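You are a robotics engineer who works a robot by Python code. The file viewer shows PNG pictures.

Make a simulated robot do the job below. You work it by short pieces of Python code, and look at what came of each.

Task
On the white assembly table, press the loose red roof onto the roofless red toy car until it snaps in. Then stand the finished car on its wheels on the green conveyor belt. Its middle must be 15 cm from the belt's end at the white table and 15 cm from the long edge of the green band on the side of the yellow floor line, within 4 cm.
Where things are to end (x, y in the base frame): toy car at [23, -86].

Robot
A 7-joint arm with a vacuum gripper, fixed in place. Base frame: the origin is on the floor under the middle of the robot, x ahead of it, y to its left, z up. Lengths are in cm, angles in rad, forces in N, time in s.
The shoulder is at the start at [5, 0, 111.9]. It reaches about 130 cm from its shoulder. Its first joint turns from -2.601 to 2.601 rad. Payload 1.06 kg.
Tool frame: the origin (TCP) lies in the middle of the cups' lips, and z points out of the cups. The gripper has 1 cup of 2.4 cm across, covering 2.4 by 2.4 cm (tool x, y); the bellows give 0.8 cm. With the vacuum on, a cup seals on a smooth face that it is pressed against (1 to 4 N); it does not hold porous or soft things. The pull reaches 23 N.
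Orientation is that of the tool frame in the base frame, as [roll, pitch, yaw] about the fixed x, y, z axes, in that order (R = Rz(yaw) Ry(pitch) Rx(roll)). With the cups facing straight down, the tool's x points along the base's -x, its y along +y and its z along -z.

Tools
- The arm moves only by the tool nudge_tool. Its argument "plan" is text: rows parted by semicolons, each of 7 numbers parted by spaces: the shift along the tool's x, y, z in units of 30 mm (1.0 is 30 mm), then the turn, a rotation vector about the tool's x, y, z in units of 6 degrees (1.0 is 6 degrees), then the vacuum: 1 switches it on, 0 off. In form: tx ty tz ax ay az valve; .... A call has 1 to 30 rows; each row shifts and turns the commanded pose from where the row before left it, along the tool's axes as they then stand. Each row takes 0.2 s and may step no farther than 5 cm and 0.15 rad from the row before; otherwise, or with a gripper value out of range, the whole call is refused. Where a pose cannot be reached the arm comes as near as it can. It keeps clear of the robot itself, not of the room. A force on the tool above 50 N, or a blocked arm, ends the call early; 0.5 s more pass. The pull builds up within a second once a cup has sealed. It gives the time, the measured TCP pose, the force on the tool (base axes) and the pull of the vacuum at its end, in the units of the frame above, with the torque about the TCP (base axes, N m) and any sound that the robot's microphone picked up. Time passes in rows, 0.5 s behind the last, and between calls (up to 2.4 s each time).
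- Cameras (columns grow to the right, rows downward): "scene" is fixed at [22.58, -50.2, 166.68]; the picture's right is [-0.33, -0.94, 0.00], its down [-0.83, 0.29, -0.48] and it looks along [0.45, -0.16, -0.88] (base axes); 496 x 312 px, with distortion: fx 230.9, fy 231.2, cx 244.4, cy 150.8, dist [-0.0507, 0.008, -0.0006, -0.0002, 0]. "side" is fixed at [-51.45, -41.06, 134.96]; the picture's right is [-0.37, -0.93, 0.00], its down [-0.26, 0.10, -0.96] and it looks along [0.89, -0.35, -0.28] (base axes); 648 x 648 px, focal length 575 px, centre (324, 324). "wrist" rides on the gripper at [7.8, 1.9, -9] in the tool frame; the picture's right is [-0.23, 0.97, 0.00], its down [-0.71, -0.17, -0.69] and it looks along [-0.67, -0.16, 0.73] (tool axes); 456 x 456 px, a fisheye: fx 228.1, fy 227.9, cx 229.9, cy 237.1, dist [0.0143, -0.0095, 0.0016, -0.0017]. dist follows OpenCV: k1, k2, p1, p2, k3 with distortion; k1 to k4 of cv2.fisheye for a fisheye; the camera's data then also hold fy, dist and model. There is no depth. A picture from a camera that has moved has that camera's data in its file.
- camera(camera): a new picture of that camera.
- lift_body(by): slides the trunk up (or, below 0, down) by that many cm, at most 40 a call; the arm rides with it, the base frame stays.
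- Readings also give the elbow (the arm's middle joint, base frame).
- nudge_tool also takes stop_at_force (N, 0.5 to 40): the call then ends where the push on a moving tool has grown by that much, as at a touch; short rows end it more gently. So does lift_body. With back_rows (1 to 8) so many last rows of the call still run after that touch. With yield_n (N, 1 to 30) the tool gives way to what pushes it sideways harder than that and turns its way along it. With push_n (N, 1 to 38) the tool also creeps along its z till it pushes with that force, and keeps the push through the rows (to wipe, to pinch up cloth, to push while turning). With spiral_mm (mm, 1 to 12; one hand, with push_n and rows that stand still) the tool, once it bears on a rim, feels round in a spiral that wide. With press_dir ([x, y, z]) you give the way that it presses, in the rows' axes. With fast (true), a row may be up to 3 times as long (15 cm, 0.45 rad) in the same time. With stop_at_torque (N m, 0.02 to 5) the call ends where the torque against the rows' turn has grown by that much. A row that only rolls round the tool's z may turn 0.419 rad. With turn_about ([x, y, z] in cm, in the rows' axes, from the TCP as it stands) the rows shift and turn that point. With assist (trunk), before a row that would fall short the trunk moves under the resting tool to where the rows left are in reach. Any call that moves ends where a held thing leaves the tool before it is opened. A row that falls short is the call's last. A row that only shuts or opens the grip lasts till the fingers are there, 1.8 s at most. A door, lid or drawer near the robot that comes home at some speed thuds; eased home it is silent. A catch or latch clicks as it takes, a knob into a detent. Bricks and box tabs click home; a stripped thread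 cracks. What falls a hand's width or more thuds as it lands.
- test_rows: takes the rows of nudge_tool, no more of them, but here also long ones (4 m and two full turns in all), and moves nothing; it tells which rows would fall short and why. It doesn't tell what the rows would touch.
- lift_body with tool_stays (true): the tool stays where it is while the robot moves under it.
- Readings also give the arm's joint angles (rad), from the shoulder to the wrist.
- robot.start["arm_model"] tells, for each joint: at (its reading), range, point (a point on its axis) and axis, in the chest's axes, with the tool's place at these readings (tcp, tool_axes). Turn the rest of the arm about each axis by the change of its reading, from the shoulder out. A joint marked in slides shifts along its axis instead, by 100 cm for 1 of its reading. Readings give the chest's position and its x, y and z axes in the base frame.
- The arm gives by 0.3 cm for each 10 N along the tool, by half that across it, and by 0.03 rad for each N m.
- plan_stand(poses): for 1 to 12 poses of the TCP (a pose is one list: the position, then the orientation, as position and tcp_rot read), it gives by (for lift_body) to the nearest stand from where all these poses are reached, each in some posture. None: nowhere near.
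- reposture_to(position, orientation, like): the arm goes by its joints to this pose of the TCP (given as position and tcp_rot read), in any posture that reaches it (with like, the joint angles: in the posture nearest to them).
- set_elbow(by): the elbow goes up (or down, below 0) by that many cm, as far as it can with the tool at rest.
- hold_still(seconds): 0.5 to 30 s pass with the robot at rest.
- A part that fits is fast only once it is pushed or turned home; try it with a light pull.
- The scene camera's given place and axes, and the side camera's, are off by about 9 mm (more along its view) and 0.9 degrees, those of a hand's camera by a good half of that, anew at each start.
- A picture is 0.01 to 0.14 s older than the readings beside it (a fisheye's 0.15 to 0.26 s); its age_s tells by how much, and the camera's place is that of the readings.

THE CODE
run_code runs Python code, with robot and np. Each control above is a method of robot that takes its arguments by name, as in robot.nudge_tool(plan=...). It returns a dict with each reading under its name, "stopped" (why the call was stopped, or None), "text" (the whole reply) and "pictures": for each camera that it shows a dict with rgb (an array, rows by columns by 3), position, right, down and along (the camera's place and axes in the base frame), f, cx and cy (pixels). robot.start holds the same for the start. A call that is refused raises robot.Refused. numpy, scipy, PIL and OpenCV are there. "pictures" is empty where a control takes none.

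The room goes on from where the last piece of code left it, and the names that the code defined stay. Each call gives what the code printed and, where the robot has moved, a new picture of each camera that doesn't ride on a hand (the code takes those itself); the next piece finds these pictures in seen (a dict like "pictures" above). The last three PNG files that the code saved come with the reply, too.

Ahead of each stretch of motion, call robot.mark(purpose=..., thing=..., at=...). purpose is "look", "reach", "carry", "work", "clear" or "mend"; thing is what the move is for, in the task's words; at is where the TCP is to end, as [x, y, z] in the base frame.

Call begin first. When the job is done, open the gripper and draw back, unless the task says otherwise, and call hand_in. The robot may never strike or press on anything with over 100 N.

Request:
begin()

```text
The code runs in /workdir/runs/start0.
t: 0.0
position: [87.22, -34.69, 125.22]
tcp_rot: [3.141, 0.0, -3.141]
ft_force: [-0.2, -0.6, -0.2]
wrist_torque: [0.02, -0.03, 0.01]
pull: 0.1
joint angles: [0.4, 1.922, 0.222, 0.248, 0.0, -1.922, -0.4]
elbow: [78.35, -30.82, 141.17]
trunk travel left (down, up): [-61.4, 9.6]
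chest position: [-0.1, -0.06, 111.91]
chest axes: [[1.0, 0.0002, 0.0], [-0.0002, 1.0, 0.0], [0.0, 0.0, 1.0]]
at 0 s; pictures: scene, side
```

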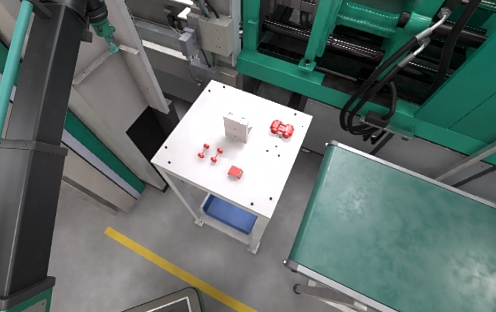

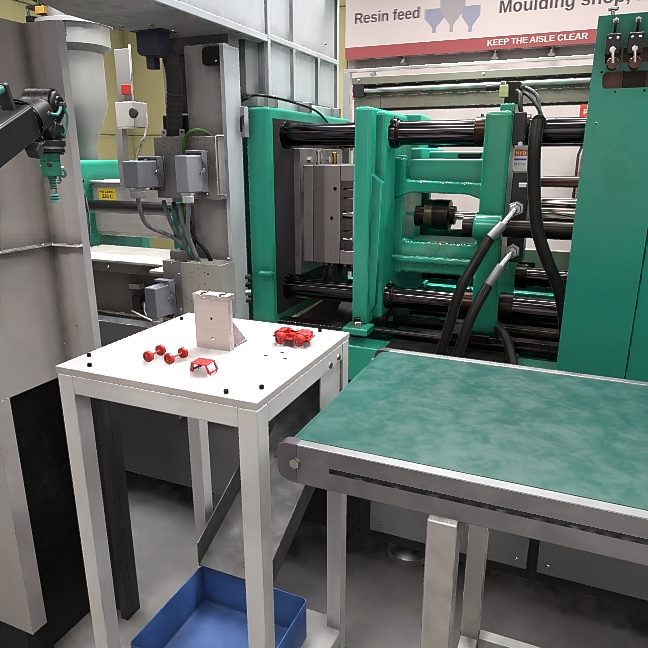

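```python
import cv2, json
from PIL import Image
print({k:(v if k!='pictures' else list(v)) for k,v in robot.start.items()})
P={}
for c in ['scene','side','wrist']:
    r=robot.camera(camera=c)
    P[c]=r['pictures'][c]
    print(c,{k:v for k,v in P[c].items() if k!='rgb'})
def crop(p,box,s,name):
    im=Image.fromarray(p['rgb'] if isinstance(p,dict) else p).crop(box)
    im.resize((im.width*s,im.height*s),Image.BICUBIC).save(name)
crop(P['scene'],(180,95,310,195),8,'a.png')
crop(P['side'],(130,280,330,400),6,'b.png')
crop(P['wrist'],(0,0,456,456),2,'c.png')
```

```text
{'stopped': None, 'text': 't: 0.0\nposition: [87.22, -34.69, 125.22]\ntcp_rot: [3.141, 0.0, -3.141]\nft_force: [-0.2, -0.6, -0.2]\nwrist_torque: [0.02, -0.03, 0.01]\npull: 0.1\njoint angles: [0.4, 1.922, 0.222, 0.248, 0.0, -1.922, -0.4]\nelbow: [78.35, -30.82, 141.17]\ntrunk travel left (down, up): [-61.4, 9.6]\nchest position: [-0.1, -0.06, 111.91]\nchest axes: [[1.0, 0.0002, 0.0], [-0.0002, 1.0, 0.0], [0.0, 0.0, 1.0]]', 't': 0.0, 'position': [87.22, -34.69, 125.22], 'tcp_rot': [3.141, 0.0, -3.141], 'ft_force': [-0.2, -0.6, -0.2], 'wrist_torque': [0.02, -0.03, 0.01], 'pull': 0.1, 'joint angles': [0.4, 1.922, 0.222, 0.248, 0.0, -1.922, -0.4], 'elbow': [78.35, -30.82, 141.17], 'trunk travel left (down, up)': [-61.4, 9.6], 'chest position': [-0.1, -0.06, 111.91], 'chest axes': [[1.0, 0.0002, 0.0], [-0.0002, 1.0, 0.0], [0.0, 0.0, 1.0]], 'pictures': ['scene', 'wrist', 'side'], 'arm_model': {'at': [0.39881, 1.92161, 0.22218, 0.24871, 0.0, -1.92161, -0.39898], 'range': [[-2.56563, 2.56563], [0.66323, 2.40855], [0.0, 0.31416], [0.0, 0.31416], [-2.86234, 2.86234], [-2.00713, 2.00713], [-3.00197, 3.00197]], 'point': [[5.0, 0.0, -12.99], [5.0, 0.0, 0.01], [55.38, -21.23, 20.01], [78.63, -31.03, 29.24], [78.63, -31.03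, 29.24], [87.29, -34.67, 32.68], [87.29, -34.68, 26.18]], 'axis': [[0.0, 0.0, -1.0], [-0.3883, -0.9215, 0.0], [0.8654, -0.3647, 0.3436], [0.8654, -0.3647, 0.3436], [0.8654, -0.3647, 0.3436], [-0.3883, -0.9215, 0.0], [0.0, 0.0, -1.0]], 'slides': [False, False, True, True, False, False, False], 'tcp': [87.29, -34.68, 13.38], 'tool_axes': [[-1.0, -0.0001, 0.0], [-0.0001, 1.0, 0.0], [0.0, 0.0, -1.0]]}}
scene {'position': array([ 22.58, -50.2 , 166.68]), 'right': array([-0.3272, -0.945 ,  0.    ]), 'down': array([-0.8284,  0.2868, -0.4811]), 'along': array([ 0.4546, -0.1574, -0.8767]), 'f': 230.9, 'cx': 244.4, 'cy': 150.8, 'fy': 231.2, 'dist': array([-0.0507,  0.008 , -0.0006, -0.0002,  0.    ]), 'model': 'radial', 'age_s': 0.062}
side {'position': array([-51.45, -41.06, 134.96]), 'right': array([-0.3652, -0.9309,  0.    ]), 'down': array([-0.2641,  0.1036, -0.9589]), 'along': array([ 0.8927, -0.3502, -0.2836]), 'f': 575.1, 'cx': 324.0, 'cy': 324.0, 'age_s': 0.056}
wrist {'position': array([ 79.46, -32.92, 134.43]), 'right': array([2.361e-01, 9.717e-01, 9.000e-04]), 'down': array([ 0.707 , -0.1724,  0.6859]), 'along': array([ 0.6667, -0.1613, -0.7277]), 'f': 228.1, 'cx': 229.9, 'cy': 237.1, 'fy': 227.9, 'dist': array([ 0.0143, -0.0095,  0.0016, -0.0017]), 'model': 'fisheye', 'age_s': 0.171}
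at 0 s; pictures: a.png, b.png, c.png
```

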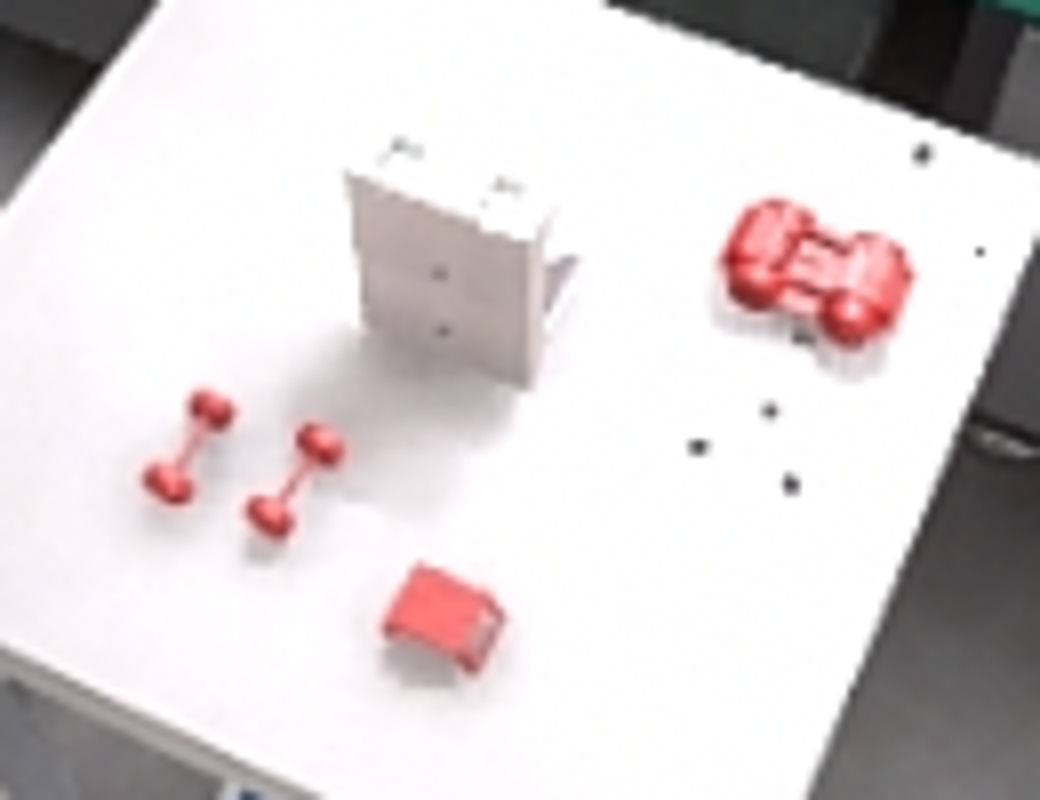

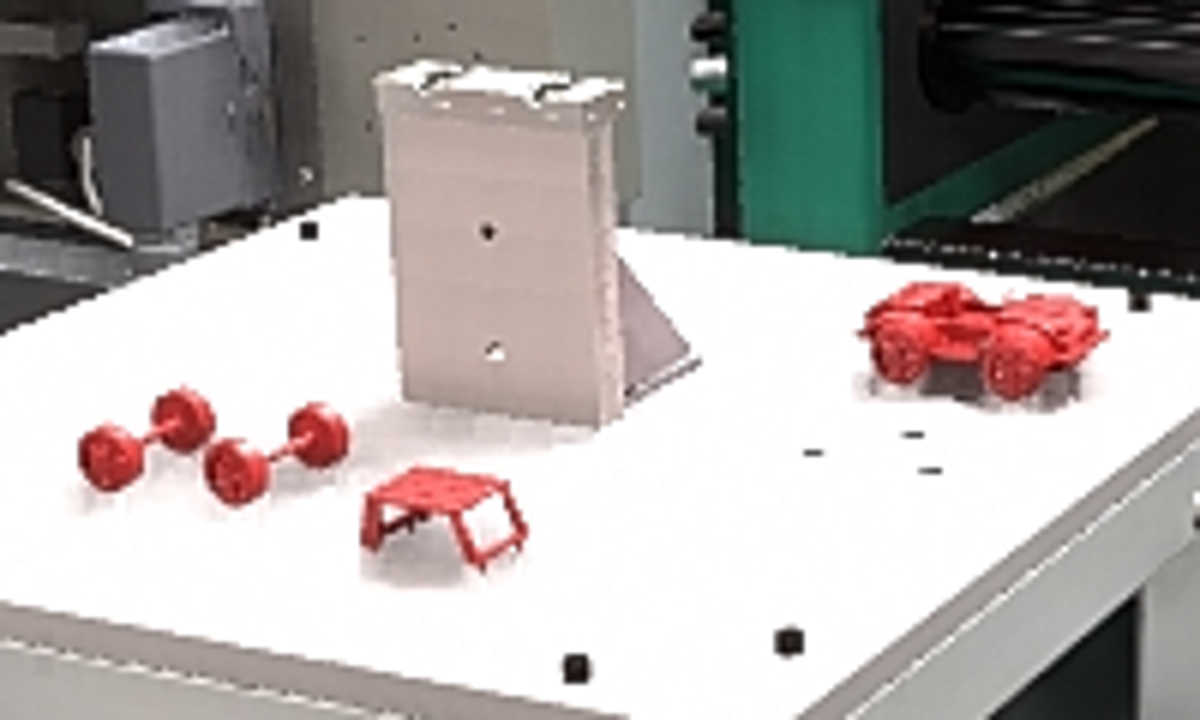

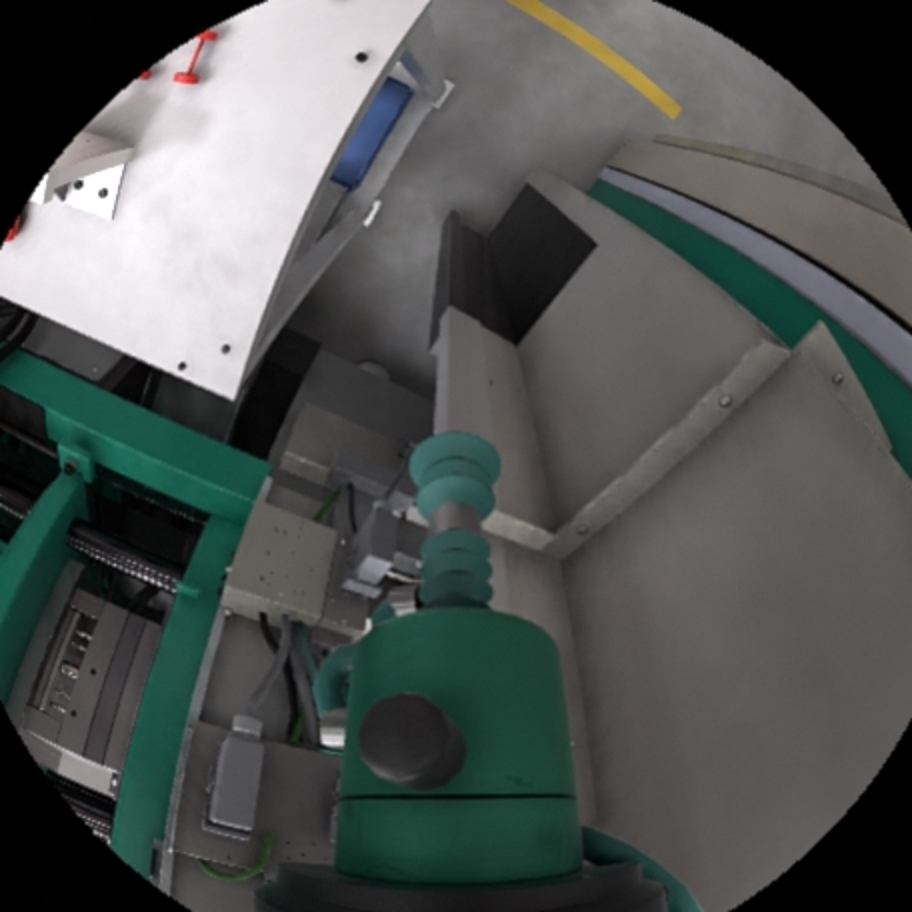

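```python
from scipy.spatial.transform import Rotation as Rot
from scipy.optimize import least_squares
def KD(p):
    K=np.array([[p['f'],0,p['cx']],[0,p.get('fy',p['f']),p['cy']],[0,0,1.]])
    return K,np.array(p.get('dist',np.zeros(5)),float)
def Rc(p):
    M=np.array([p['right'],p['down'],p['along']],float)
    u,s,vt=np.linalg.svd(M); return u@vt
def ray(p,uv):
    K,D=KD(p); a=np.array(uv,float).reshape(-1,1,2)
    if p.get('model')=='fisheye':
        xy=(a[:,0]-[K[0,2],K[1,2]])/[K[0,0],K[1,1]]
        td=np.linalg.norm(xy,axis=1); th=td.copy()
        for i in range(20): th=td/(1+D[0]*th**2+D[1]*th**4+D[2]*th**6+D[3]*th**8)
        d=np.c_[xy/np.maximum(td,1e-9)[:,None]*np.sin(th)[:,None],np.cos(th)]
    else:
        n=cv2.undistortPoints(a,K,D)[:,0]; d=np.c_[n,np.ones(len(n))]
    d=d@Rc(p); d/=np.linalg.norm(d,axis=1)[:,None]
    return d[0] if np.ndim(uv)==1 else d
def proj(p,X):
    K,D=KD(p); Y=(np.array(X,float).reshape(-1,3)-p['position'])@Rc(p).T
    if p.get('model')=='fisheye':
        r=np.linalg.norm(Y[:,:2],axis=1); th=np.arctan2(r,Y[:,2])
        td=th*(1+D[0]*th**2+D[1]*th**4+D[2]*th**6+D[3]*th**8)
        o=Y[:,:2]/np.maximum(r,1e-9)[:,None]*td[:,None]*[K[0,0],K[1,1]]+[K[0,2],K[1,2]]
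    else:
        o=cv2.projectPoints(Y.reshape(-1,1,3),np.zeros(3),np.zeros(3),K,D)[0][:,0]
    return o[0] if np.ndim(X)==1 else o
def onz(p,uv,z):
    d=ray(p,uv); o=np.array(p['position'])
    return o+d*((z-o[2])/d[...,2])[...,None]
def tri(obs):
    A=np.zeros((3,3));b=np.zeros(3)
    for p,uv in obs:
        d=ray(p,uv);M=np.eye(3)-np.outer(d,d);A+=M;b+=M@p['position']
    X=np.linalg.solve(A,b)
    return X,[np.round(proj(p,X)-uv,1) for p,uv in obs]
np.set_printoptions(precision=2,suppress=True,linewidth=150)
sc,sd,w0=P['scene'],P['side'],P['wrist']
def A(x,y): return np.array([180+x/8-.5,95+y/8-.5])
def B(x,y): return np.array([130+x/6-.5,280+y/6-.5])
for n,a,b in [('roof',A(442,610),B(440,488)),('car',A(815,265),B(985,325)),('hole1',A(698,447),B(813,452)),('hole2',A(770,411),B(913,435)),('hole3',A(791,484),B(931,470)),('boltfar',A(922,153),B(1140,300)),('w1',A(168,484),B(110,457)),('w2',A(211,409),B(183,420)),('w3',A(270,517),B(236,470)),('w4',A(320,445),B(318,435)),('fixt TL',A(346,174),B(375,80)),('fixBR',A(530,388),B(600,428)),
  ('tc near',(270.5,218),(256,404)),('tc left',(151,161),(56,367)),('tc right',(312,116),(349,333)),('tc far',(211,80),(190,313))]:
    print(n,*tri([(sc,np.array(a,float)),(sd,np.array(b,float))]))
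crop(sc,(260,120,496,312),5,'a.png')
crop(sd,(260,320,648,560),3,'b.png')
crop(sc,(140,70,330,230),6,'c.png')
```

```text
roof [ 52.57 -57.2   97.28] [array([-0.1,  0. ]), array([ 0.2, -0. ])]
car [ 63.39 -78.78  97.  ] [array([ 0.4, -0.1]), array([-0.7,  0.2])]
hole1 [ 57.21 -70.59  95.21] [array([ 0.1, -0. ]), array([-0.1,  0. ])]
hole2 [ 57.91 -74.37  95.11] [array([ 0.1, -0. ]), array([-0.2,  0.1])]
hole3 [ 54.2  -73.83  95.13] [array([ 0.2, -0. ]), array([-0.4,  0.1])]
boltfar [ 68.54 -86.87  95.58] [array([ 0.3, -0.1]), array([-0.5,  0.2])]
w1 [ 62.52 -47.94  96.22] [array([-0.1,  0. ]), array([ 0.3, -0. ])]
w2 [ 65.54 -50.63  96.22] [array([-0.2,  0. ]), array([ 0.3, -0. ])]
w3 [ 59.51 -51.68  96.28] [array([-0.1,  0. ]), array([ 0.3, -0. ])]
w4 [ 62.2  -54.7   96.24] [array([-0.1,  0. ]), array([ 0.2, -0. ])]
fixt TL [ 67.71 -58.31 107.1 ] [array([-0.5,  0.1]), array([ 0.8, -0.1])]
fixBR [ 62.54 -64.47  95.16] [array([-0.2,  0. ]), array([ 0.4, -0.1])]
tc near [ 34.97 -62.86  94.88] [array([-0.3,  0.1]), array([ 0.6, -0.1])]
tc left [ 66.79 -30.8   94.66] [array([-0.3,  0. ]), array([0.5, 0.1])]
tc right [ 65.82 -93.2   94.79] [array([ 0.4, -0.1]), array([-0.6,  0.2])]
tc far [ 97.19 -61.2   94.84] [array([ 0.7, -0.1]), array([-1.3,  0.1])]
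at 0 s; pictures: a.png, b.png, c.png
```

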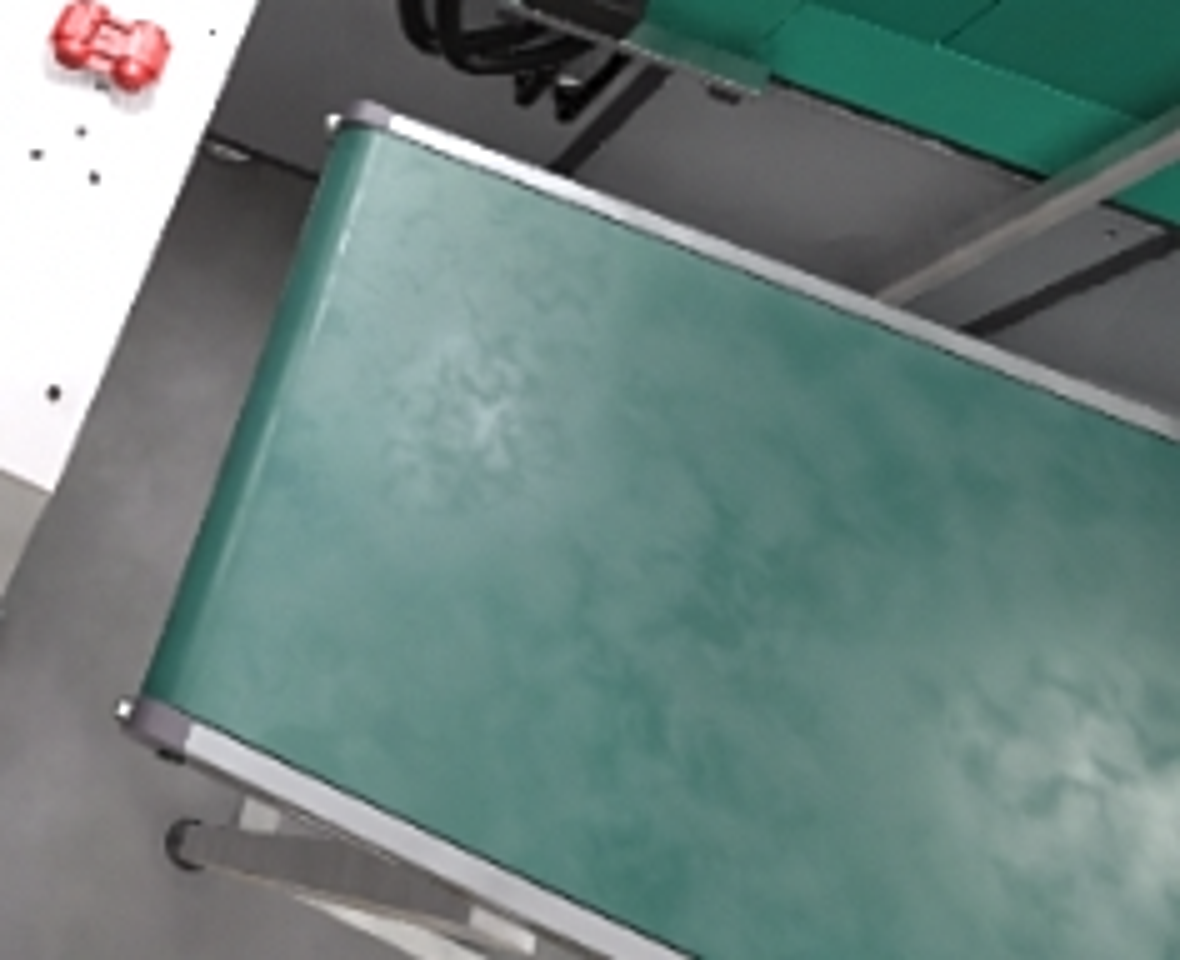

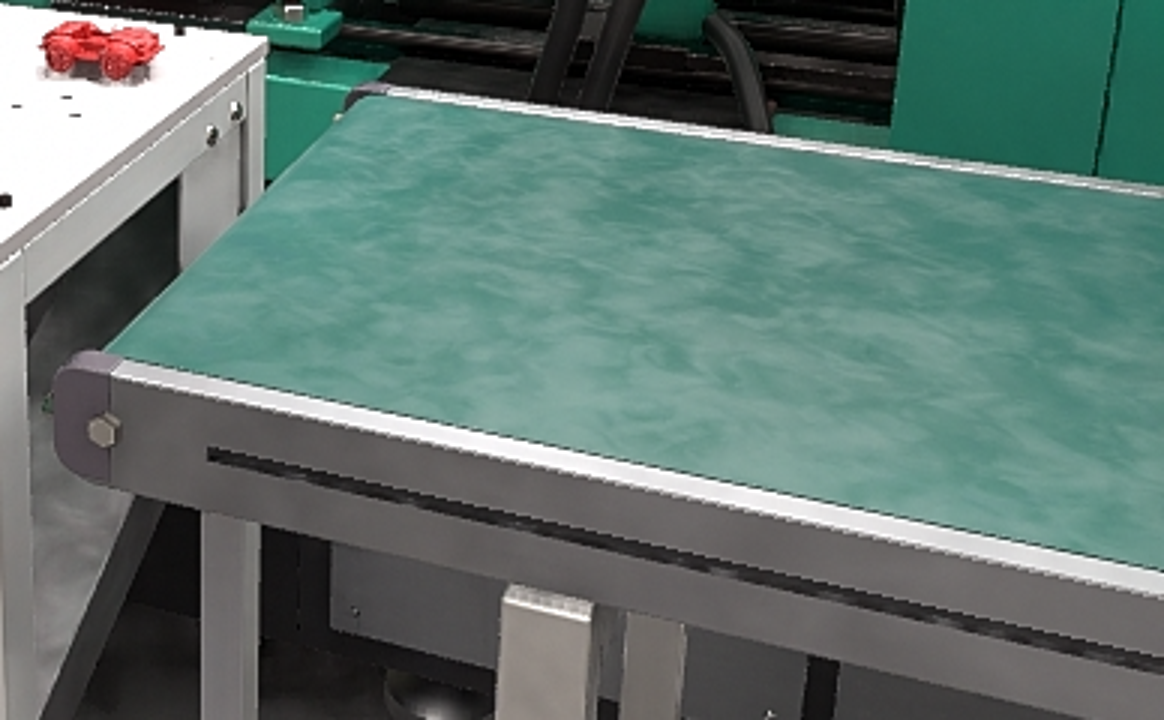

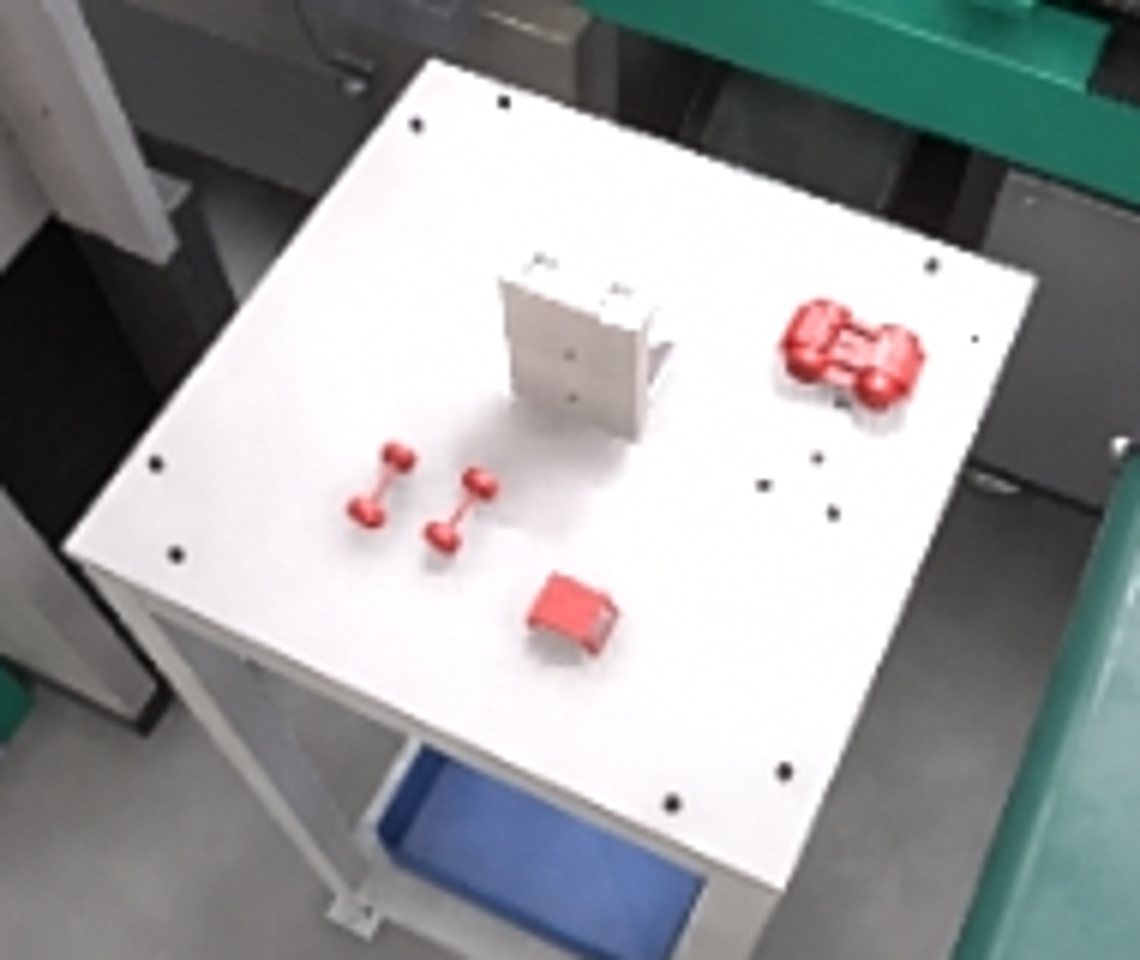

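```python
def avg(c,n=8):
    ps=[robot.camera(camera=c)['pictures'][c] for i in range(n)]
    p=dict(ps[-1]); p['f32']=np.mean([q['rgb'].astype(np.float32) for q in ps],0); p['rgb']=np.round(p['f32']).astype(np.uint8); return p
sc=avg('scene');sd=avg('side');w0=avg('wrist')
def crop(p,box,s,name,gam=1):
    a=p['rgb'] if isinstance(p,dict) else p
    if gam!=1: a=(255*(a/255.)**gam).astype(np.uint8)
    im=Image.fromarray(a).crop(box)
    im=im.resize((im.width*s,im.height*s),Image.LANCZOS)
    if name: im.save(name)
    return im
def hcat(ims,name):
    W=sum(i.width for i in ims);H=max(i.height for i in ims);o=Image.new('RGB',(W,H));x=0
    for i in ims:o.paste(i,(x,0));x+=i.width
    o.save(name)
hcat([crop(sc,(264,112,300,146),18,None),crop(sc,(220,156,252,190),18,None)],'a.png')
hcat([crop(sd,(268,320,320,354),14,None),crop(sd,(184,350,224,384),14,None)],'b.png')
A2=lambda x,y:np.array([260+x/5-.5,120+y/5-.5]);B2=lambda x,y:np.array([260+x/3-.5,320+y/3-.5])
for a,b in [(A2(192,722),B2(124,359)),(A2(392,115),B2(392,86)),(A2(184,750),B2(111,376))]:
    print(tri([(sc,a),(sd,b)]))
r=robot.camera(camera='wrist');print(r['text'])
```

```text
(array([ 20.37, -65.52,  94.97]), [array([ 0.3, -0. ]), array([-0.5,  0.1])])
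(array([ 51.8 , -96.57,  95.06]), [array([ 0.6, -0.1]), array([-0.8,  0.4])])
(array([ 19.21, -64.49,  94.85]), [array([ 0.2, -0. ]), array([-0.3,  0.1])])
taken
at 0 s; pictures: a.png, b.png
```

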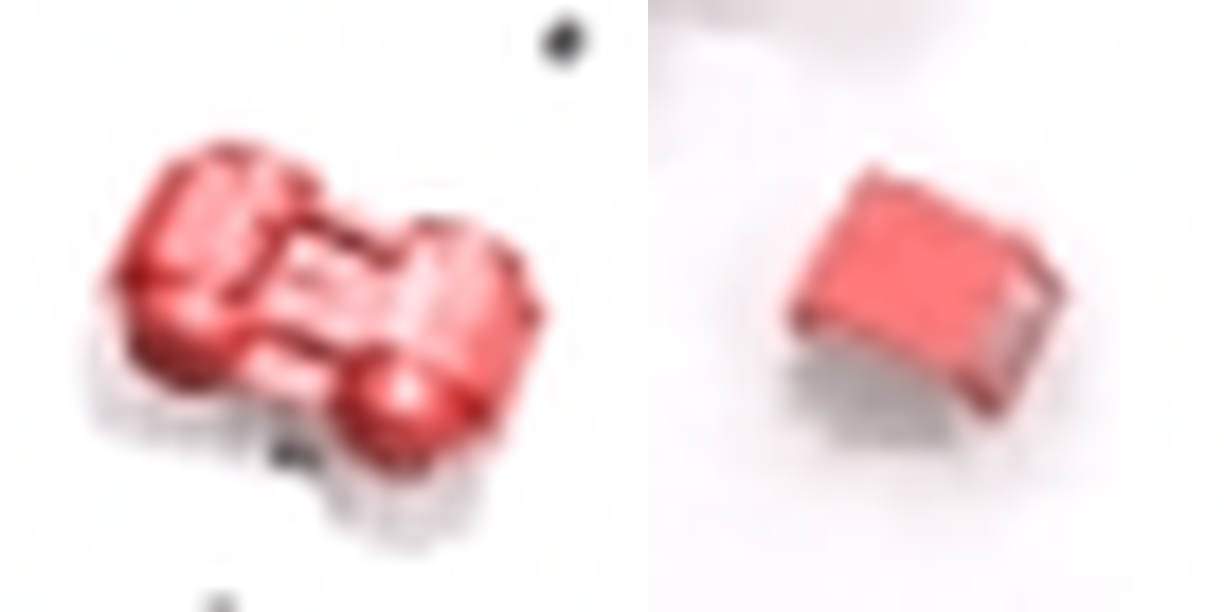

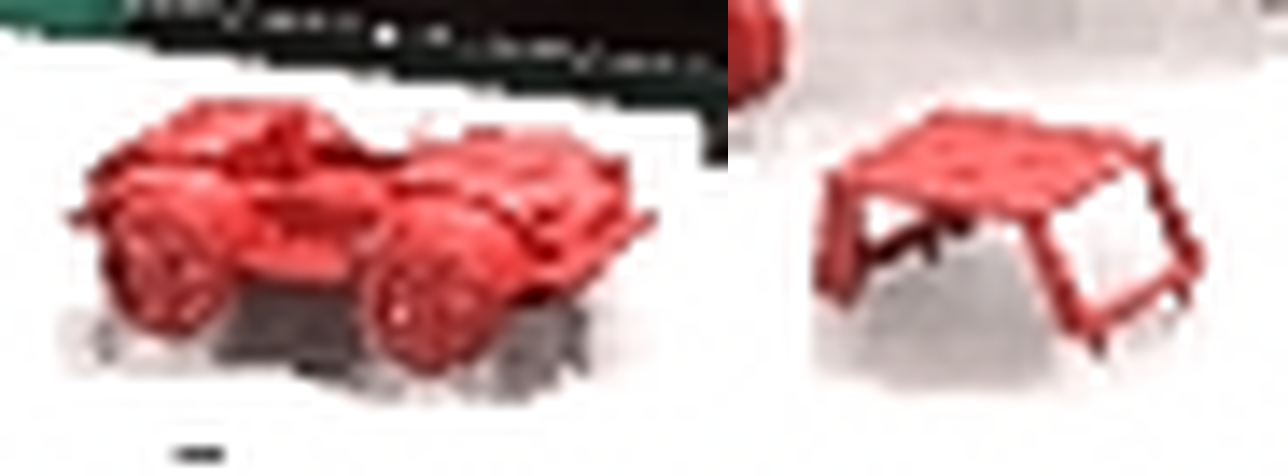

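```python
last=robot.start
def Rof(r): return Rot.from_euler('xyz',r['tcp_rot']).as_matrix()
def Rdown(yaw_deg=0): return Rot.from_euler('z',yaw_deg,degrees=True).as_matrix()@np.diag([-1.,1,-1])
def rows_from(poses,p0,R0,vac):
    out=[];p,R=np.array(p0,float),R0
    for q,S in poses:
        d=R.T@(np.array(q)-p)/3; a=Rot.from_matrix(R.T@S).as_rotvec()/np.radians(6)
        out.append(' '.join('%.5f'%v for v in [*d,*a])+' %d'%vac); p,R=np.array(q,float),S
    return '; '.join(out)
def path(ctrl,R0,R1,step=3.5,nmin=3):
    # Bezier through control points, eased speed
    from math import comb
    C=np.array(ctrl,float);k=len(C)-1;t=np.linspace(0,1,400)
    Bz=sum(comb(k,i)*((1-t)**(k-i)*t**i)[:,None]*C[i] for i in range(k+1))
    s=np.r_[0,np.cumsum(np.linalg.norm(np.diff(Bz,axis=0),axis=1))]
    rv=Rot.from_matrix(R0.T@R1).as_rotvec()
    n=int(max(nmin,np.ceil(1.5*s[-1]/step),np.ceil(1.5*np.linalg.norm(rv)/0.12)))
    u=np.arange(1,n+1)/n;e=3*u**2-2*u**3
    return [(np.array([np.interp(x*s[-1],s,Bz[:,j]) for j in range(3)]),R0@Rot.from_rotvec(rv*x).as_matrix()) for x in e]
cmdP=np.array(robot.start['position']);cmdR=Rdown(0)
def go(ctrl,R1=None,vac=0,step=3.5,nmin=3,test=False,**kw):
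    global cmdP,cmdR,last
    R1=cmdR if R1 is None else R1
    ps=path([cmdP]+list(ctrl),cmdR,R1,step,nmin); plan=rows_from(ps,cmdP,cmdR,vac)
    if test: print(len(ps),robot.test_rows(plan=plan)['text']);return
    last=robot.nudge_tool(plan=plan,**kw);print(last['text'])
    if last['stopped']: cmdP=np.array(last['position']);cmdR=Rof(last)
    else: cmdP,cmdR=ps[-1]
    return last
W={}
w0['tp']=np.array(robot.start['position']);w0['tR']=Rof(robot.start);W['w0']=w0
def shot(name,n=8):
    p=avg('wrist',n);p['tp']=np.array(last['position']);p['tR']=Rof(last);W[name]=p;return p
T=[57,-54.5,109]
go([[70,-44,120],T],test=True)
robot.mark(purpose='reach',thing='loose red roof',at=[52.6,-57.2,97.4])
go([[70,-44,120],T],step=4)
w1=shot('w1');crop(w1,(0,0,456,456),2,'a.png')
print({k:v for k,v in w1.items() if k not in('rgb','f32')})
```

```text
18 every row is in reach
t: 3.5
position: [56.97, -54.27, 108.95]
tcp_rot: [3.141, 0.0, -3.141]
ft_force: [0.2, -0.4, -0.4]
wrist_torque: [0.03, 0.03, -0.03]
pull: 0.0
joint angles: [0.806, 1.785, 0.133, 0.157, 0.0, -1.785, -0.808]
elbow: [50.42, -47.46, 126.32]
joints allow a turn about the tool's z of: [3.665, -2.094]
trunk travel left (down, up): [-61.4, 9.6]
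chest position: [-0.1, -0.06, 111.91]
chest axes: [[1.0, 0.0, 0.0], [0.0, 1.0, 0.0], [0.0, 0.0, 1.0]]
{'position': array([ 49.21, -52.51, 118.04]), 'right': array([0.23, 0.97, 0.  ]), 'down': array([ 0.71, -0.17,  0.69]), 'along': array([ 0.67, -0.16, -0.73]), 'f': 228.1, 'cx': 229.9, 'cy': 237.1, 'fy': 227.9, 'dist': array([ 0.01, -0.01,  0.  , -0.  ]), 'model': 'fisheye', 'age_s': 0.188, 'tp': array([ 56.97, -54.27, 108.95]), 'tR': array([[-1., -0., -0.],
       [-0.,  1.,  0.],
       [ 0.,  0., -1.]])}
at 4 s; pictures: scene, side, a.png
```

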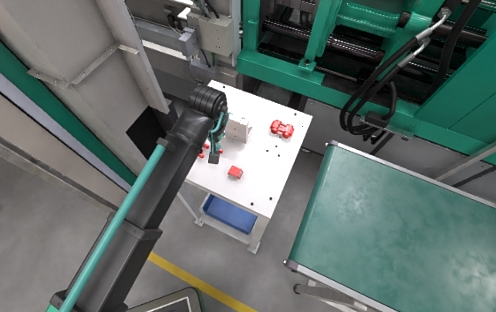

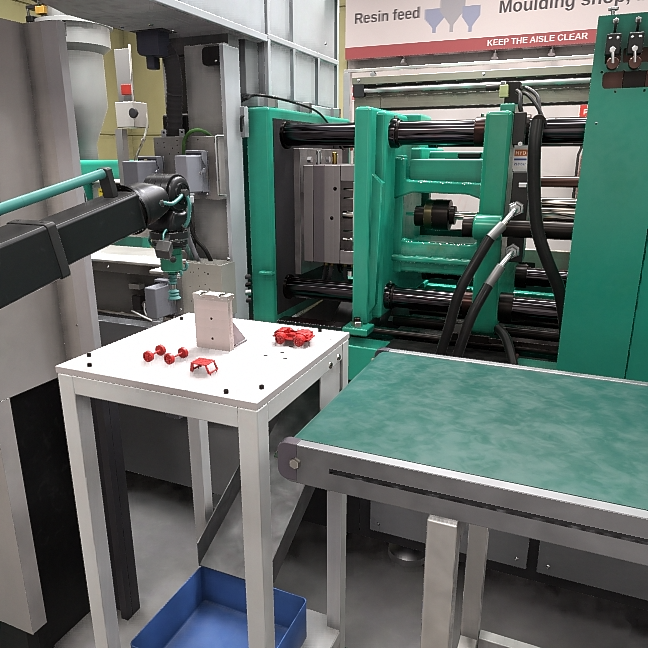

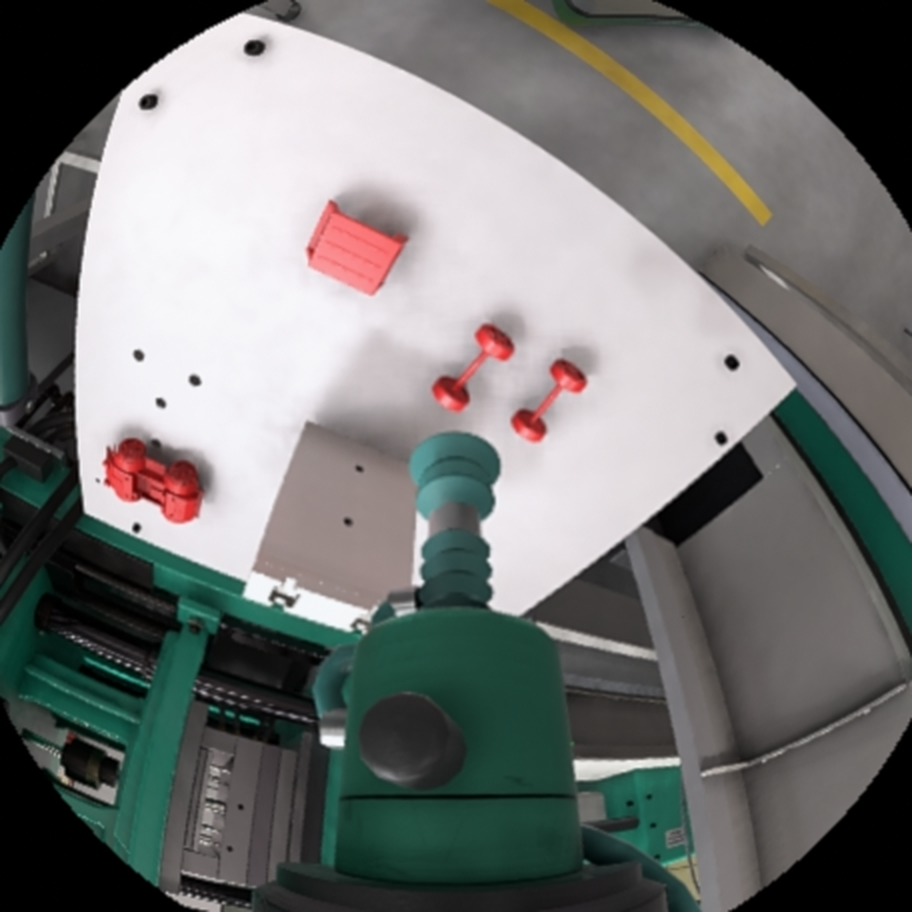

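```python
sc1=avg('scene',4);sd1=avg('side',4)
hcat([crop(w1,(145,90,215,160),9,None),crop(w1,(42,205,112,275),9,None)],'a.png')
hcat([crop(sd1,(140,220,210,320),8,None),crop(w1,(195,200,265,300),8,None)],'b.png')
def blob(p,uv,r=4):
    g=p['rgb'].astype(float).mean(2);u,v=uv
    for it in range(3):
        x,y=int(round(u)),int(round(v));a=g[y-r:y+r+1,x-r:x+r+1]
        bg=np.percentile(a,75);w=np.clip(bg-a-0.25*(bg-a.min()),0,None)
        yy,xx=np.mgrid[y-r:y+r+1,x-r:x+r+1];u,v=(w*xx).sum()/w.sum(),(w*yy).sum()/w.sum()
    return np.array([u,v])
C6=lambda x,y:np.array([140+x/6-.5,70+y/6-.5])
H=lambda x,y:np.array([x/2-.5,y/2-.5])
marks={'h1':dict(sc=C6(763,485),sd=B(813,452),w1=H(195,380)),
'h2':dict(sc=C6(817,458),sd=B(913,435),w1=H(161,403)),
'h3':dict(sc=C6(833,513),sd=B(931,470),w1=H(139,355)),
'b1':dict(sc=C6(672,803),sd=B(576,668),w1=H(254,47)),
'b2':dict(sc=C6(784,771),sd=B(790,641),w1=H(149,102)),
'b3':dict(sc=C6(176,554),sd=(88,361.5),w1=H(732,362)),
'b4':dict(sc=C6(156,464),sd=(90,352.5),w1=H(721,438),w0=H(361,57)),
'b5':dict(sc=C6(416,124),sd=B(309,230),w0=H(226,349)),
'b6':dict(sc=C6(504,102),w0=H(182,366)),
'b7':dict(sc=C6(932,265),w1=H(137,527)),
'f1':dict(sc=C6(569,354),sd=B(488,232),w1=H(348,521)),
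}
cams=dict(sc=sc,sd=sd,w0=w0,w1=w1)
for k,m in marks.items():
    for c in m: m[c]=blob(cams[c],m[c],6 if (c=='w1' and k in('b1','b2','b3','b4')) else (3 if c!='sd' else 2))
    print(k,*tri([(cams[c],m[c]) for c in m]), onz(w1,m['w1'],95.1 if k[0]=='h' else 95.4) if 'w1' in m else '')
print(proj(w1,w1['tp']),proj(sd,w1['tp']),proj(sd,w0['tp']),proj(sc,w0['tp']))
print(onz(w1,H(357,252),97.3))
hcat([crop(sd,(35,165,75,215),14,None),crop(sc,(90,20,130,70),14,None)],'c.png')
```

```text
h1 [ 57.33 -70.84  95.55] [array([ 0.7, -1. ]), array([ 0.9, -2. ]), array([ 4. , -5.4])] [ 58.   -72.28  95.1 ]
h2 [ 57.94 -74.57  95.55] [array([ 0.8, -0.9]), array([ 0.4, -2.1]), array([ 3.4, -5. ])] [ 58.62 -76.13  95.1 ]
h3 [ 54.28 -74.05  95.46] [array([ 0.8, -1. ]), array([ 0.4, -1.9]), array([ 3.6, -5.3])] [ 54.79 -75.47  95.1 ]
b1 [ 41.44 -59.46  95.21] [array([ 1. , -1.7]), array([ 2.3, -0.4]), array([ 8.2, -6.1])] [ 41.75 -60.33  95.4 ]
b2 [ 41.11 -65.67  95.36] [array([ 0.9, -1.7]), array([ 1.7, -1. ]), array([ 6.4, -6.5])] [ 41.36 -66.61  95.4 ]
b3 [ 65.07 -37.2   94.43] [array([ 0.9, -1.8]), array([2.5, 2.3]), array([ 6.8, -1.8])] [ 64.55 -38.83  95.4 ]
b4 [ 71.16 -37.53  95.22] [array([ 2. , -1.9]), array([ 4.2, -0.4]), array([ 4.1, -2.7]), array([ 6.6, -2.5])] [ 71.37 -38.27  95.4 ]
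b5 [ 91.52 -58.91  95.76] [array([ 0.8, -1.4]), array([ 1.8, -2. ]), array([ 4.4, -4.8])] 
b6 [ 91.77 -65.72  97.09] [array([-0.1,  0.2]), array([-0.2,  0.4])] 
b7 [ 67.47 -85.81  97.35] [array([-0.2, -0.3]), array([-0.3, -0.7])] [ 69.38 -89.03  95.4 ]
f1 [ 64.93 -61.66 102.42] [array([ 0.9, -0.2]), array([ 1.6, -2.2]), array([ 6.5, -4.2])] [ 72.68 -67.16  95.4 ]
[231.93 228.9 ] [179.69 297.27] [ 62.3  200.87] [116.88  46.78]
[ 53.43 -58.4   97.3 ]
at 4 s; pictures: a.png, b.png, c.png
```

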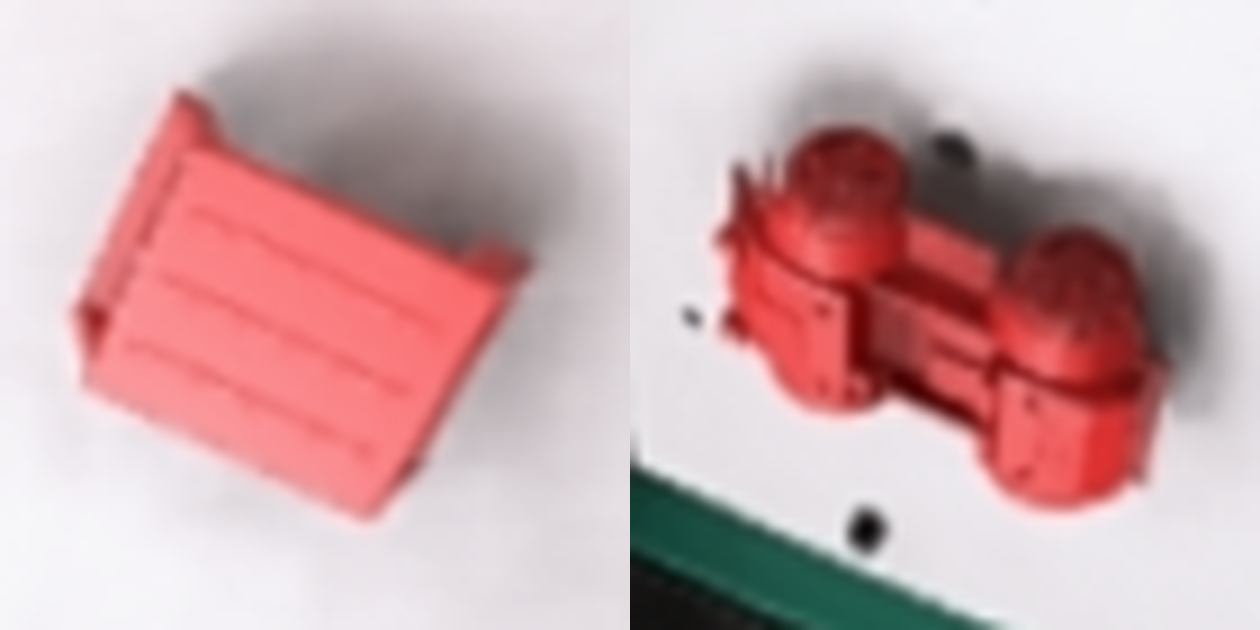

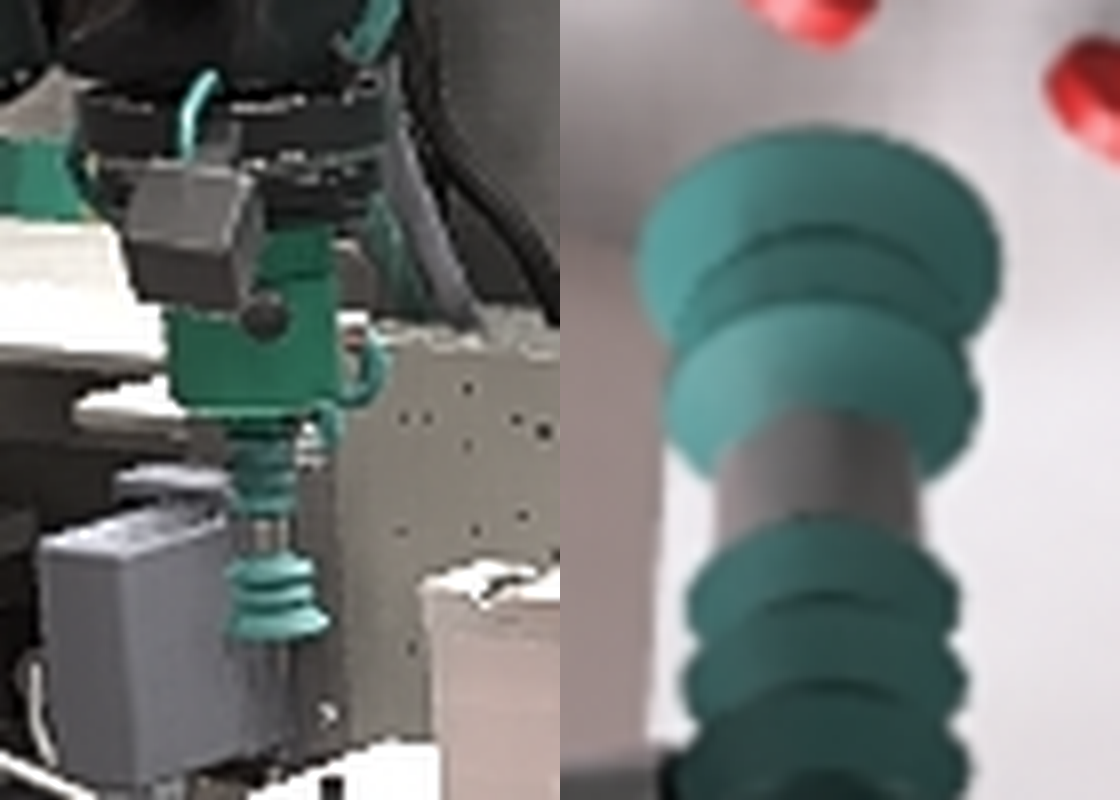

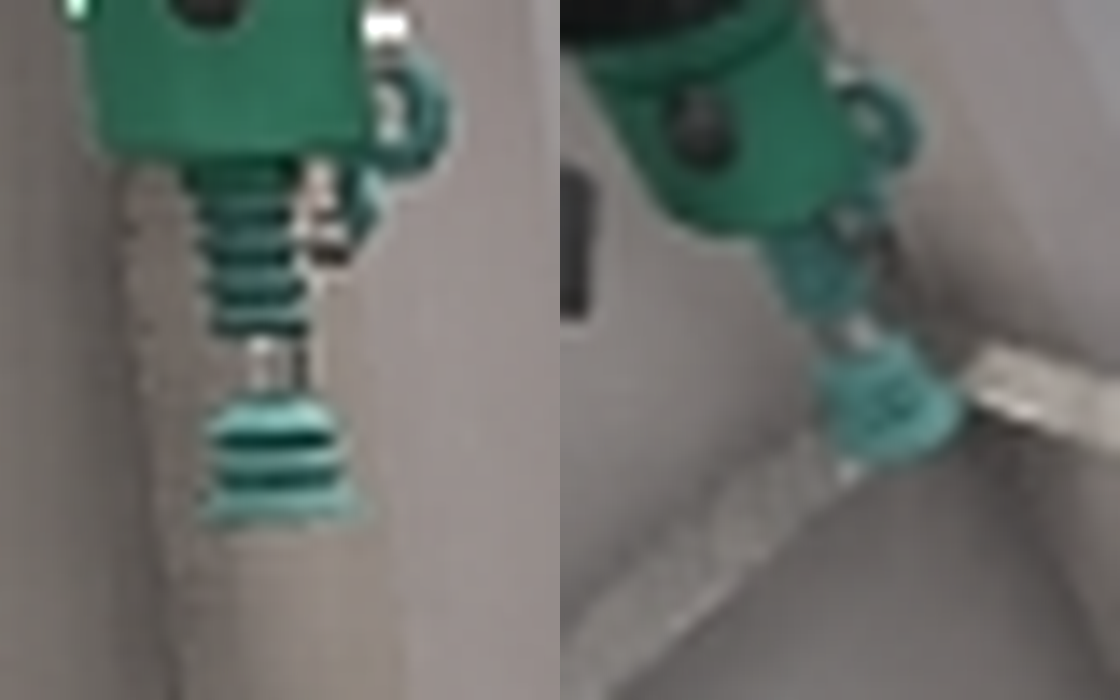

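```python
from scipy.ndimage import map_coordinates
# nominal hand-eye
he_p=np.mean([w['tR'].T@(w['position']-w['tp']) for w in (w0,w1)],0)
he_R=Rot.from_matrix([Rc(w)@w['tR'] for w in (w0,w1)]).mean().as_matrix()
print(he_p,[w['tR'].T@(w['position']-w['tp']) for w in (w0,w1)])
# lip edge points
lip=[]
for a in np.radians(np.arange(170,371,10)):
    d=np.array([np.cos(a)*22.8,np.sin(a)*17]);s=np.linspace(.85,1.15,61);pts=np.array([226.9,232.3])+s[:,None]*d
    v=map_coordinates(w1['f32'][:,:,0],pts[:,::-1].T,order=3);g=np.gradient(v);i=np.argmax(g);lip.append(pts[i])
lip=np.array(lip)
tcpobs=[('sd',w1['tp'],(174.5,298.0)),('sd',w0['tp'],(54.6,201.9)),('sc',w0['tp'],(113.8,49.1))]
def adj(p,x):
    q=dict(p);R=Rot.from_rotvec(x[3:6]).as_matrix()@Rc(p);q['position']=np.array(p['position'])+Rc(p).T@x[:3]
    q['right'],q['down'],q['along']=R;return q
def camsx(x):
    o={'sc':adj(sc,x[0:6]),'sd':adj(sd,x[6:12])}
    for k,w in W.items(): o[k]=adj(w,x[12:18])
    return o
def BA(verbose=True):
    names=list(marks)
    c0=camsx(np.zeros(18))
    X0=np.array([tri([(c0[c],uv) for c,uv in marks[k].items()])[0] for k in names])
    def res(x,show=False):
        C=camsx(x);X=x[18:].reshape(-1,3);r=[]
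        for k,Xi in zip(names,X):
            e={c:(proj(C[c],Xi)-uv) for c,uv in marks[k].items()}
            if show:print(k,Xi,e)
            r+=[v/.35 for v in e.values()]
        for c,Xi,uv in tcpobs:
            r.append((proj(C[c],Xi)-uv)/.5)
            if show:print('tcp',r[-1]*.5)
        L=onz(C['w1'],lip,w1['tp'][2]);e=np.linalg.norm(L-w1['tp'],axis=1)-1.2;r.append(e/.04)
        if show:print('lip',e)
        for g in 'hb':
            z=np.array([Xi[2] for k,Xi in zip(names,X) if k[0]==g]);r.append((z-z.mean())/.05)
        for i,(s,a) in enumerate([(.7,.011),(.7,.011),(.35,.006)]):
            r+= [x[6*i:6*i+3]/s,x[6*i+3:6*i+6]/a]
        return np.concatenate(r)
    s=least_squares(res,np.r_[np.zeros(18),X0.ravel()],loss='soft_l1',f_scale=2)
    if verbose:res(s.x,True);print(s.x[:18].reshape(3,6)*[1,1,1,57.3,57.3,57.3])
    return s.x
xb=BA();C=camsx(xb)
print(tri([(C['sc'],A(440,610)),(C['sd'],B(440,488)),(C['w1'],np.array([145+292/9-.5,90+335/9-.5]))]))
```

```text
[ 7.76  1.78 -9.15] [array([ 7.76,  1.78, -9.21]), array([ 7.76,  1.77, -9.09])]
h1 [ 57.62 -71.76  95.23] {'sc': array([-0.05, -0.07]), 'sd': array([0.02, 0.09]), 'w1': array([-0.01, -0.  ])}
h2 [ 58.23 -75.57  95.22] {'sc': array([ 0.15, -0.04]), 'sd': array([-0.09, -0.02]), 'w1': array([-0.01, -0.01])}
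h3 [ 54.43 -74.95  95.22] {'sc': array([0.14, 0.05]), 'sd': array([-0.13,  0.03]), 'w1': array([-0.04,  0.04])}
b1 [ 41.4  -59.94  95.48] {'sc': array([-0.19, -0.14]), 'sd': array([ 0.04, -0.17]), 'w1': array([-0.05, -0.1 ])}
b2 [ 41.03 -66.2   95.49] {'sc': array([-0.1 , -0.08]), 'sd': array([ 0.03, -0.09]), 'w1': array([-0.03, -0.05])}
b3 [ 64.32 -38.25  95.48] {'sc': array([ 0.38, -0.03]), 'sd': array([0.59, 0.1 ]), 'w1': array([0.8 , 0.11])}
b4 [ 70.93 -38.03  95.58] {'sc': array([ 0.15, -0.21]), 'sd': array([-0.37,  0.07]), 'w1': array([-0.83, -0.3 ]), 'w0': array([0.31, 0.03])}
b5 [ 91.82 -59.97  95.51] {'sc': array([ 0.26, -0.39]), 'sd': array([ 0.16, -0.07]), 'w0': array([ 0.32, -0.27])}
b6 [ 91.9  -66.61  95.5 ] {'sc': array([-0.74,  4.04]), 'w0': array([-0.36,  0.5 ])}
b7 [ 68.85 -88.23  95.51] {'sc': array([0.2 , 0.09]), 'w1': array([0.12, 0.  ])}
f1 [ 65.61 -62.57 101.97] {'sc': array([0.02, 0.28]), 'sd': array([0.04, 0.07]), 'w1': array([0.02, 0.12])}
tcp [-0.62  0.49]
tcp [ 0.13 -0.5 ]
tcp [-0.72 -0.26]
lip [ 0.03  0.02 -0.05 -0.06  0.03  0.03  0.02  0.01  0.01 -0.01  0.02 -0.02 -0.01 -0.01 -0.   -0.01  0.01  0.01  0.01  0.01  0.04]
[[ 0.18 -0.46  0.09 -0.16 -0.56 -0.15]
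 [-0.3   0.19  0.87 -0.22 -0.58 -0.12]
 [ 0.2  -0.15 -0.33 -0.2  -0.21 -0.2 ]]
(array([ 53.13, -58.24,  97.27]), [array([-0.2, -0.3]), array([-0.2,  0.2]), array([-0.9, -0.6])])
at 4 s; pictures: none, as the robot has not moved
```

```python
marks['b6']['sc']=blob(sc,C6(504,102),2)
xb=BA();C=camsx(xb)
R9=lambda x,y:np.array([145+x/9-.5,90+y/9-.5]);K9=lambda x,y:np.array([42+(x-630)/9-.5,205+y/9-.5])
S14=lambda x,y:np.array([184+(x-728)/14-.5,350+y/14-.5])
for n,a,b in [('fn',R9(192,143),S14(1040,212)),('rn',R9(503,290),S14(845,178)),('rf',R9(372,520),S14(940,110)),('ff',R9(84,382),S14(1145,142))]:
    print(n,tri([(C['w1'],a),(C['sd'],b)]),onz(C['w1'],a,97.3))
for a in [K9(822,309),K9(822,388),K9(1032,403),K9(1025,472)]: print(onz(C['w1'],a,97.8))
def ortho(p,c,z,half=4,s=80,ang=0,name=None):
    g=(np.arange(2*half*s)+.5)/s-half;u,v=np.meshgrid(g,-g);a=np.radians(ang)
    X=np.stack([c[0]+u*np.cos(a)-v*np.sin(a),c[1]+u*np.sin(a)+v*np.cos(a),0*u+z],-1)
    uv=proj(p,X.reshape(-1,3)).reshape(*u.shape,2).astype(np.float32)
    im=cv2.remap(p['rgb'],uv[...,0],uv[...,1],cv2.INTER_CUBIC)
    return Image.fromarray(im)
hcat([ortho(C['w1'],(53.2,-58.2),97.3,ang=45),ortho(C['w1'],(63.7,-80),97.8,half=6,s=53,ang=45)],'a.png')
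```

```text
h1 [ 57.63 -71.74  95.21] {'sc': array([-0.08, -0.06]), 'sd': array([0.03, 0.11]), 'w1': array([-0.01,  0.01])}
h2 [ 58.24 -75.55  95.2 ] {'sc': array([ 0.1 , -0.02]), 'sd': array([-0.09, -0.01]), 'w1': array([-0.02,  0.  ])}
h3 [ 54.44 -74.93  95.2 ] {'sc': array([0.11, 0.05]), 'sd': array([-0.13,  0.05]), 'w1': array([-0.06,  0.05])}
b1 [ 41.41 -59.91  95.47] {'sc': array([-0.14, -0.18]), 'sd': array([ 0.03, -0.18]), 'w1': array([-0.04, -0.11])}
b2 [ 41.04 -66.17  95.48] {'sc': array([-0.06, -0.13]), 'sd': array([-0.  , -0.11]), 'w1': array([-0.05, -0.07])}
b3 [ 64.35 -38.22  95.47] {'sc': array([0.32, 0.02]), 'sd': array([0.61, 0.12]), 'w1': array([0.75, 0.13])}
b4 [ 70.96 -38.    95.58] {'sc': array([ 0.06, -0.12]), 'sd': array([-0.4 ,  0.07]), 'w1': array([-0.82, -0.34]), 'w0': array([0.24, 0.1 ])}
b5 [ 91.84 -59.95  95.5 ] {'sc': array([ 0.13, -0.2 ]), 'sd': array([ 0.14, -0.1 ]), 'w0': array([ 0.22, -0.18])}
b6 [ 91.85 -66.4   95.5 ] {'sc': array([-0.09,  0.39]), 'w0': array([-0.06,  0.17])}
b7 [ 68.84 -88.2   95.5 ] {'sc': array([0.08, 0.16]), 'w1': array([0.04, 0.08])}
f1 [ 65.61 -62.56 101.96] {'sc': array([-0. ,  0.3]), 'sd': array([0.08, 0.05]), 'w1': array([0.03, 0.11])}
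tcp [-0.54  0.46]
tcp [ 0.13 -0.47]
tcp [-0.7  -0.19]
lip [ 0.03  0.02 -0.05 -0.06  0.03  0.03  0.02  0.01  0.01 -0.01  0.02 -0.02 -0.01 -0.01 -0.   -0.01  0.01  0.01  0.01  0.01  0.04]
[[ 0.11 -0.24  0.11 -0.32 -0.6  -0.23]
 [-0.3   0.16  0.87 -0.19 -0.57 -0.16]
 [ 0.19 -0.15 -0.32 -0.2  -0.26 -0.26]]
fn (array([ 50.93, -58.42,  97.28]), [array([ 0.3, -0.1]), array([ 0.2, -0.1])]) [ 50.93 -58.45  97.3 ]
rn (array([ 53.4 , -56.09,  97.19]), [array([-1.6,  0.3]), array([-0.8,  0.2])]) [ 53.39 -55.92  97.3 ]
rf (array([ 55.45, -57.95,  97.3 ]), [array([ 0.7, -0.2]), array([ 0.3, -0.1])]) [ 55.45 -58.02  97.3 ]
ff (array([ 52.97, -60.32,  97.37]), [array([ 1.1, -0.4]), array([ 0.5, -0.3])]) [ 52.99 -60.46  97.3 ]
[ 61.79 -80.82  97.8 ]
[ 63.35 -82.39  97.8 ]
[ 64.72 -77.85  97.8 ]
[ 66.15 -79.28  97.8 ]
at 4 s; pictures: a.png
```

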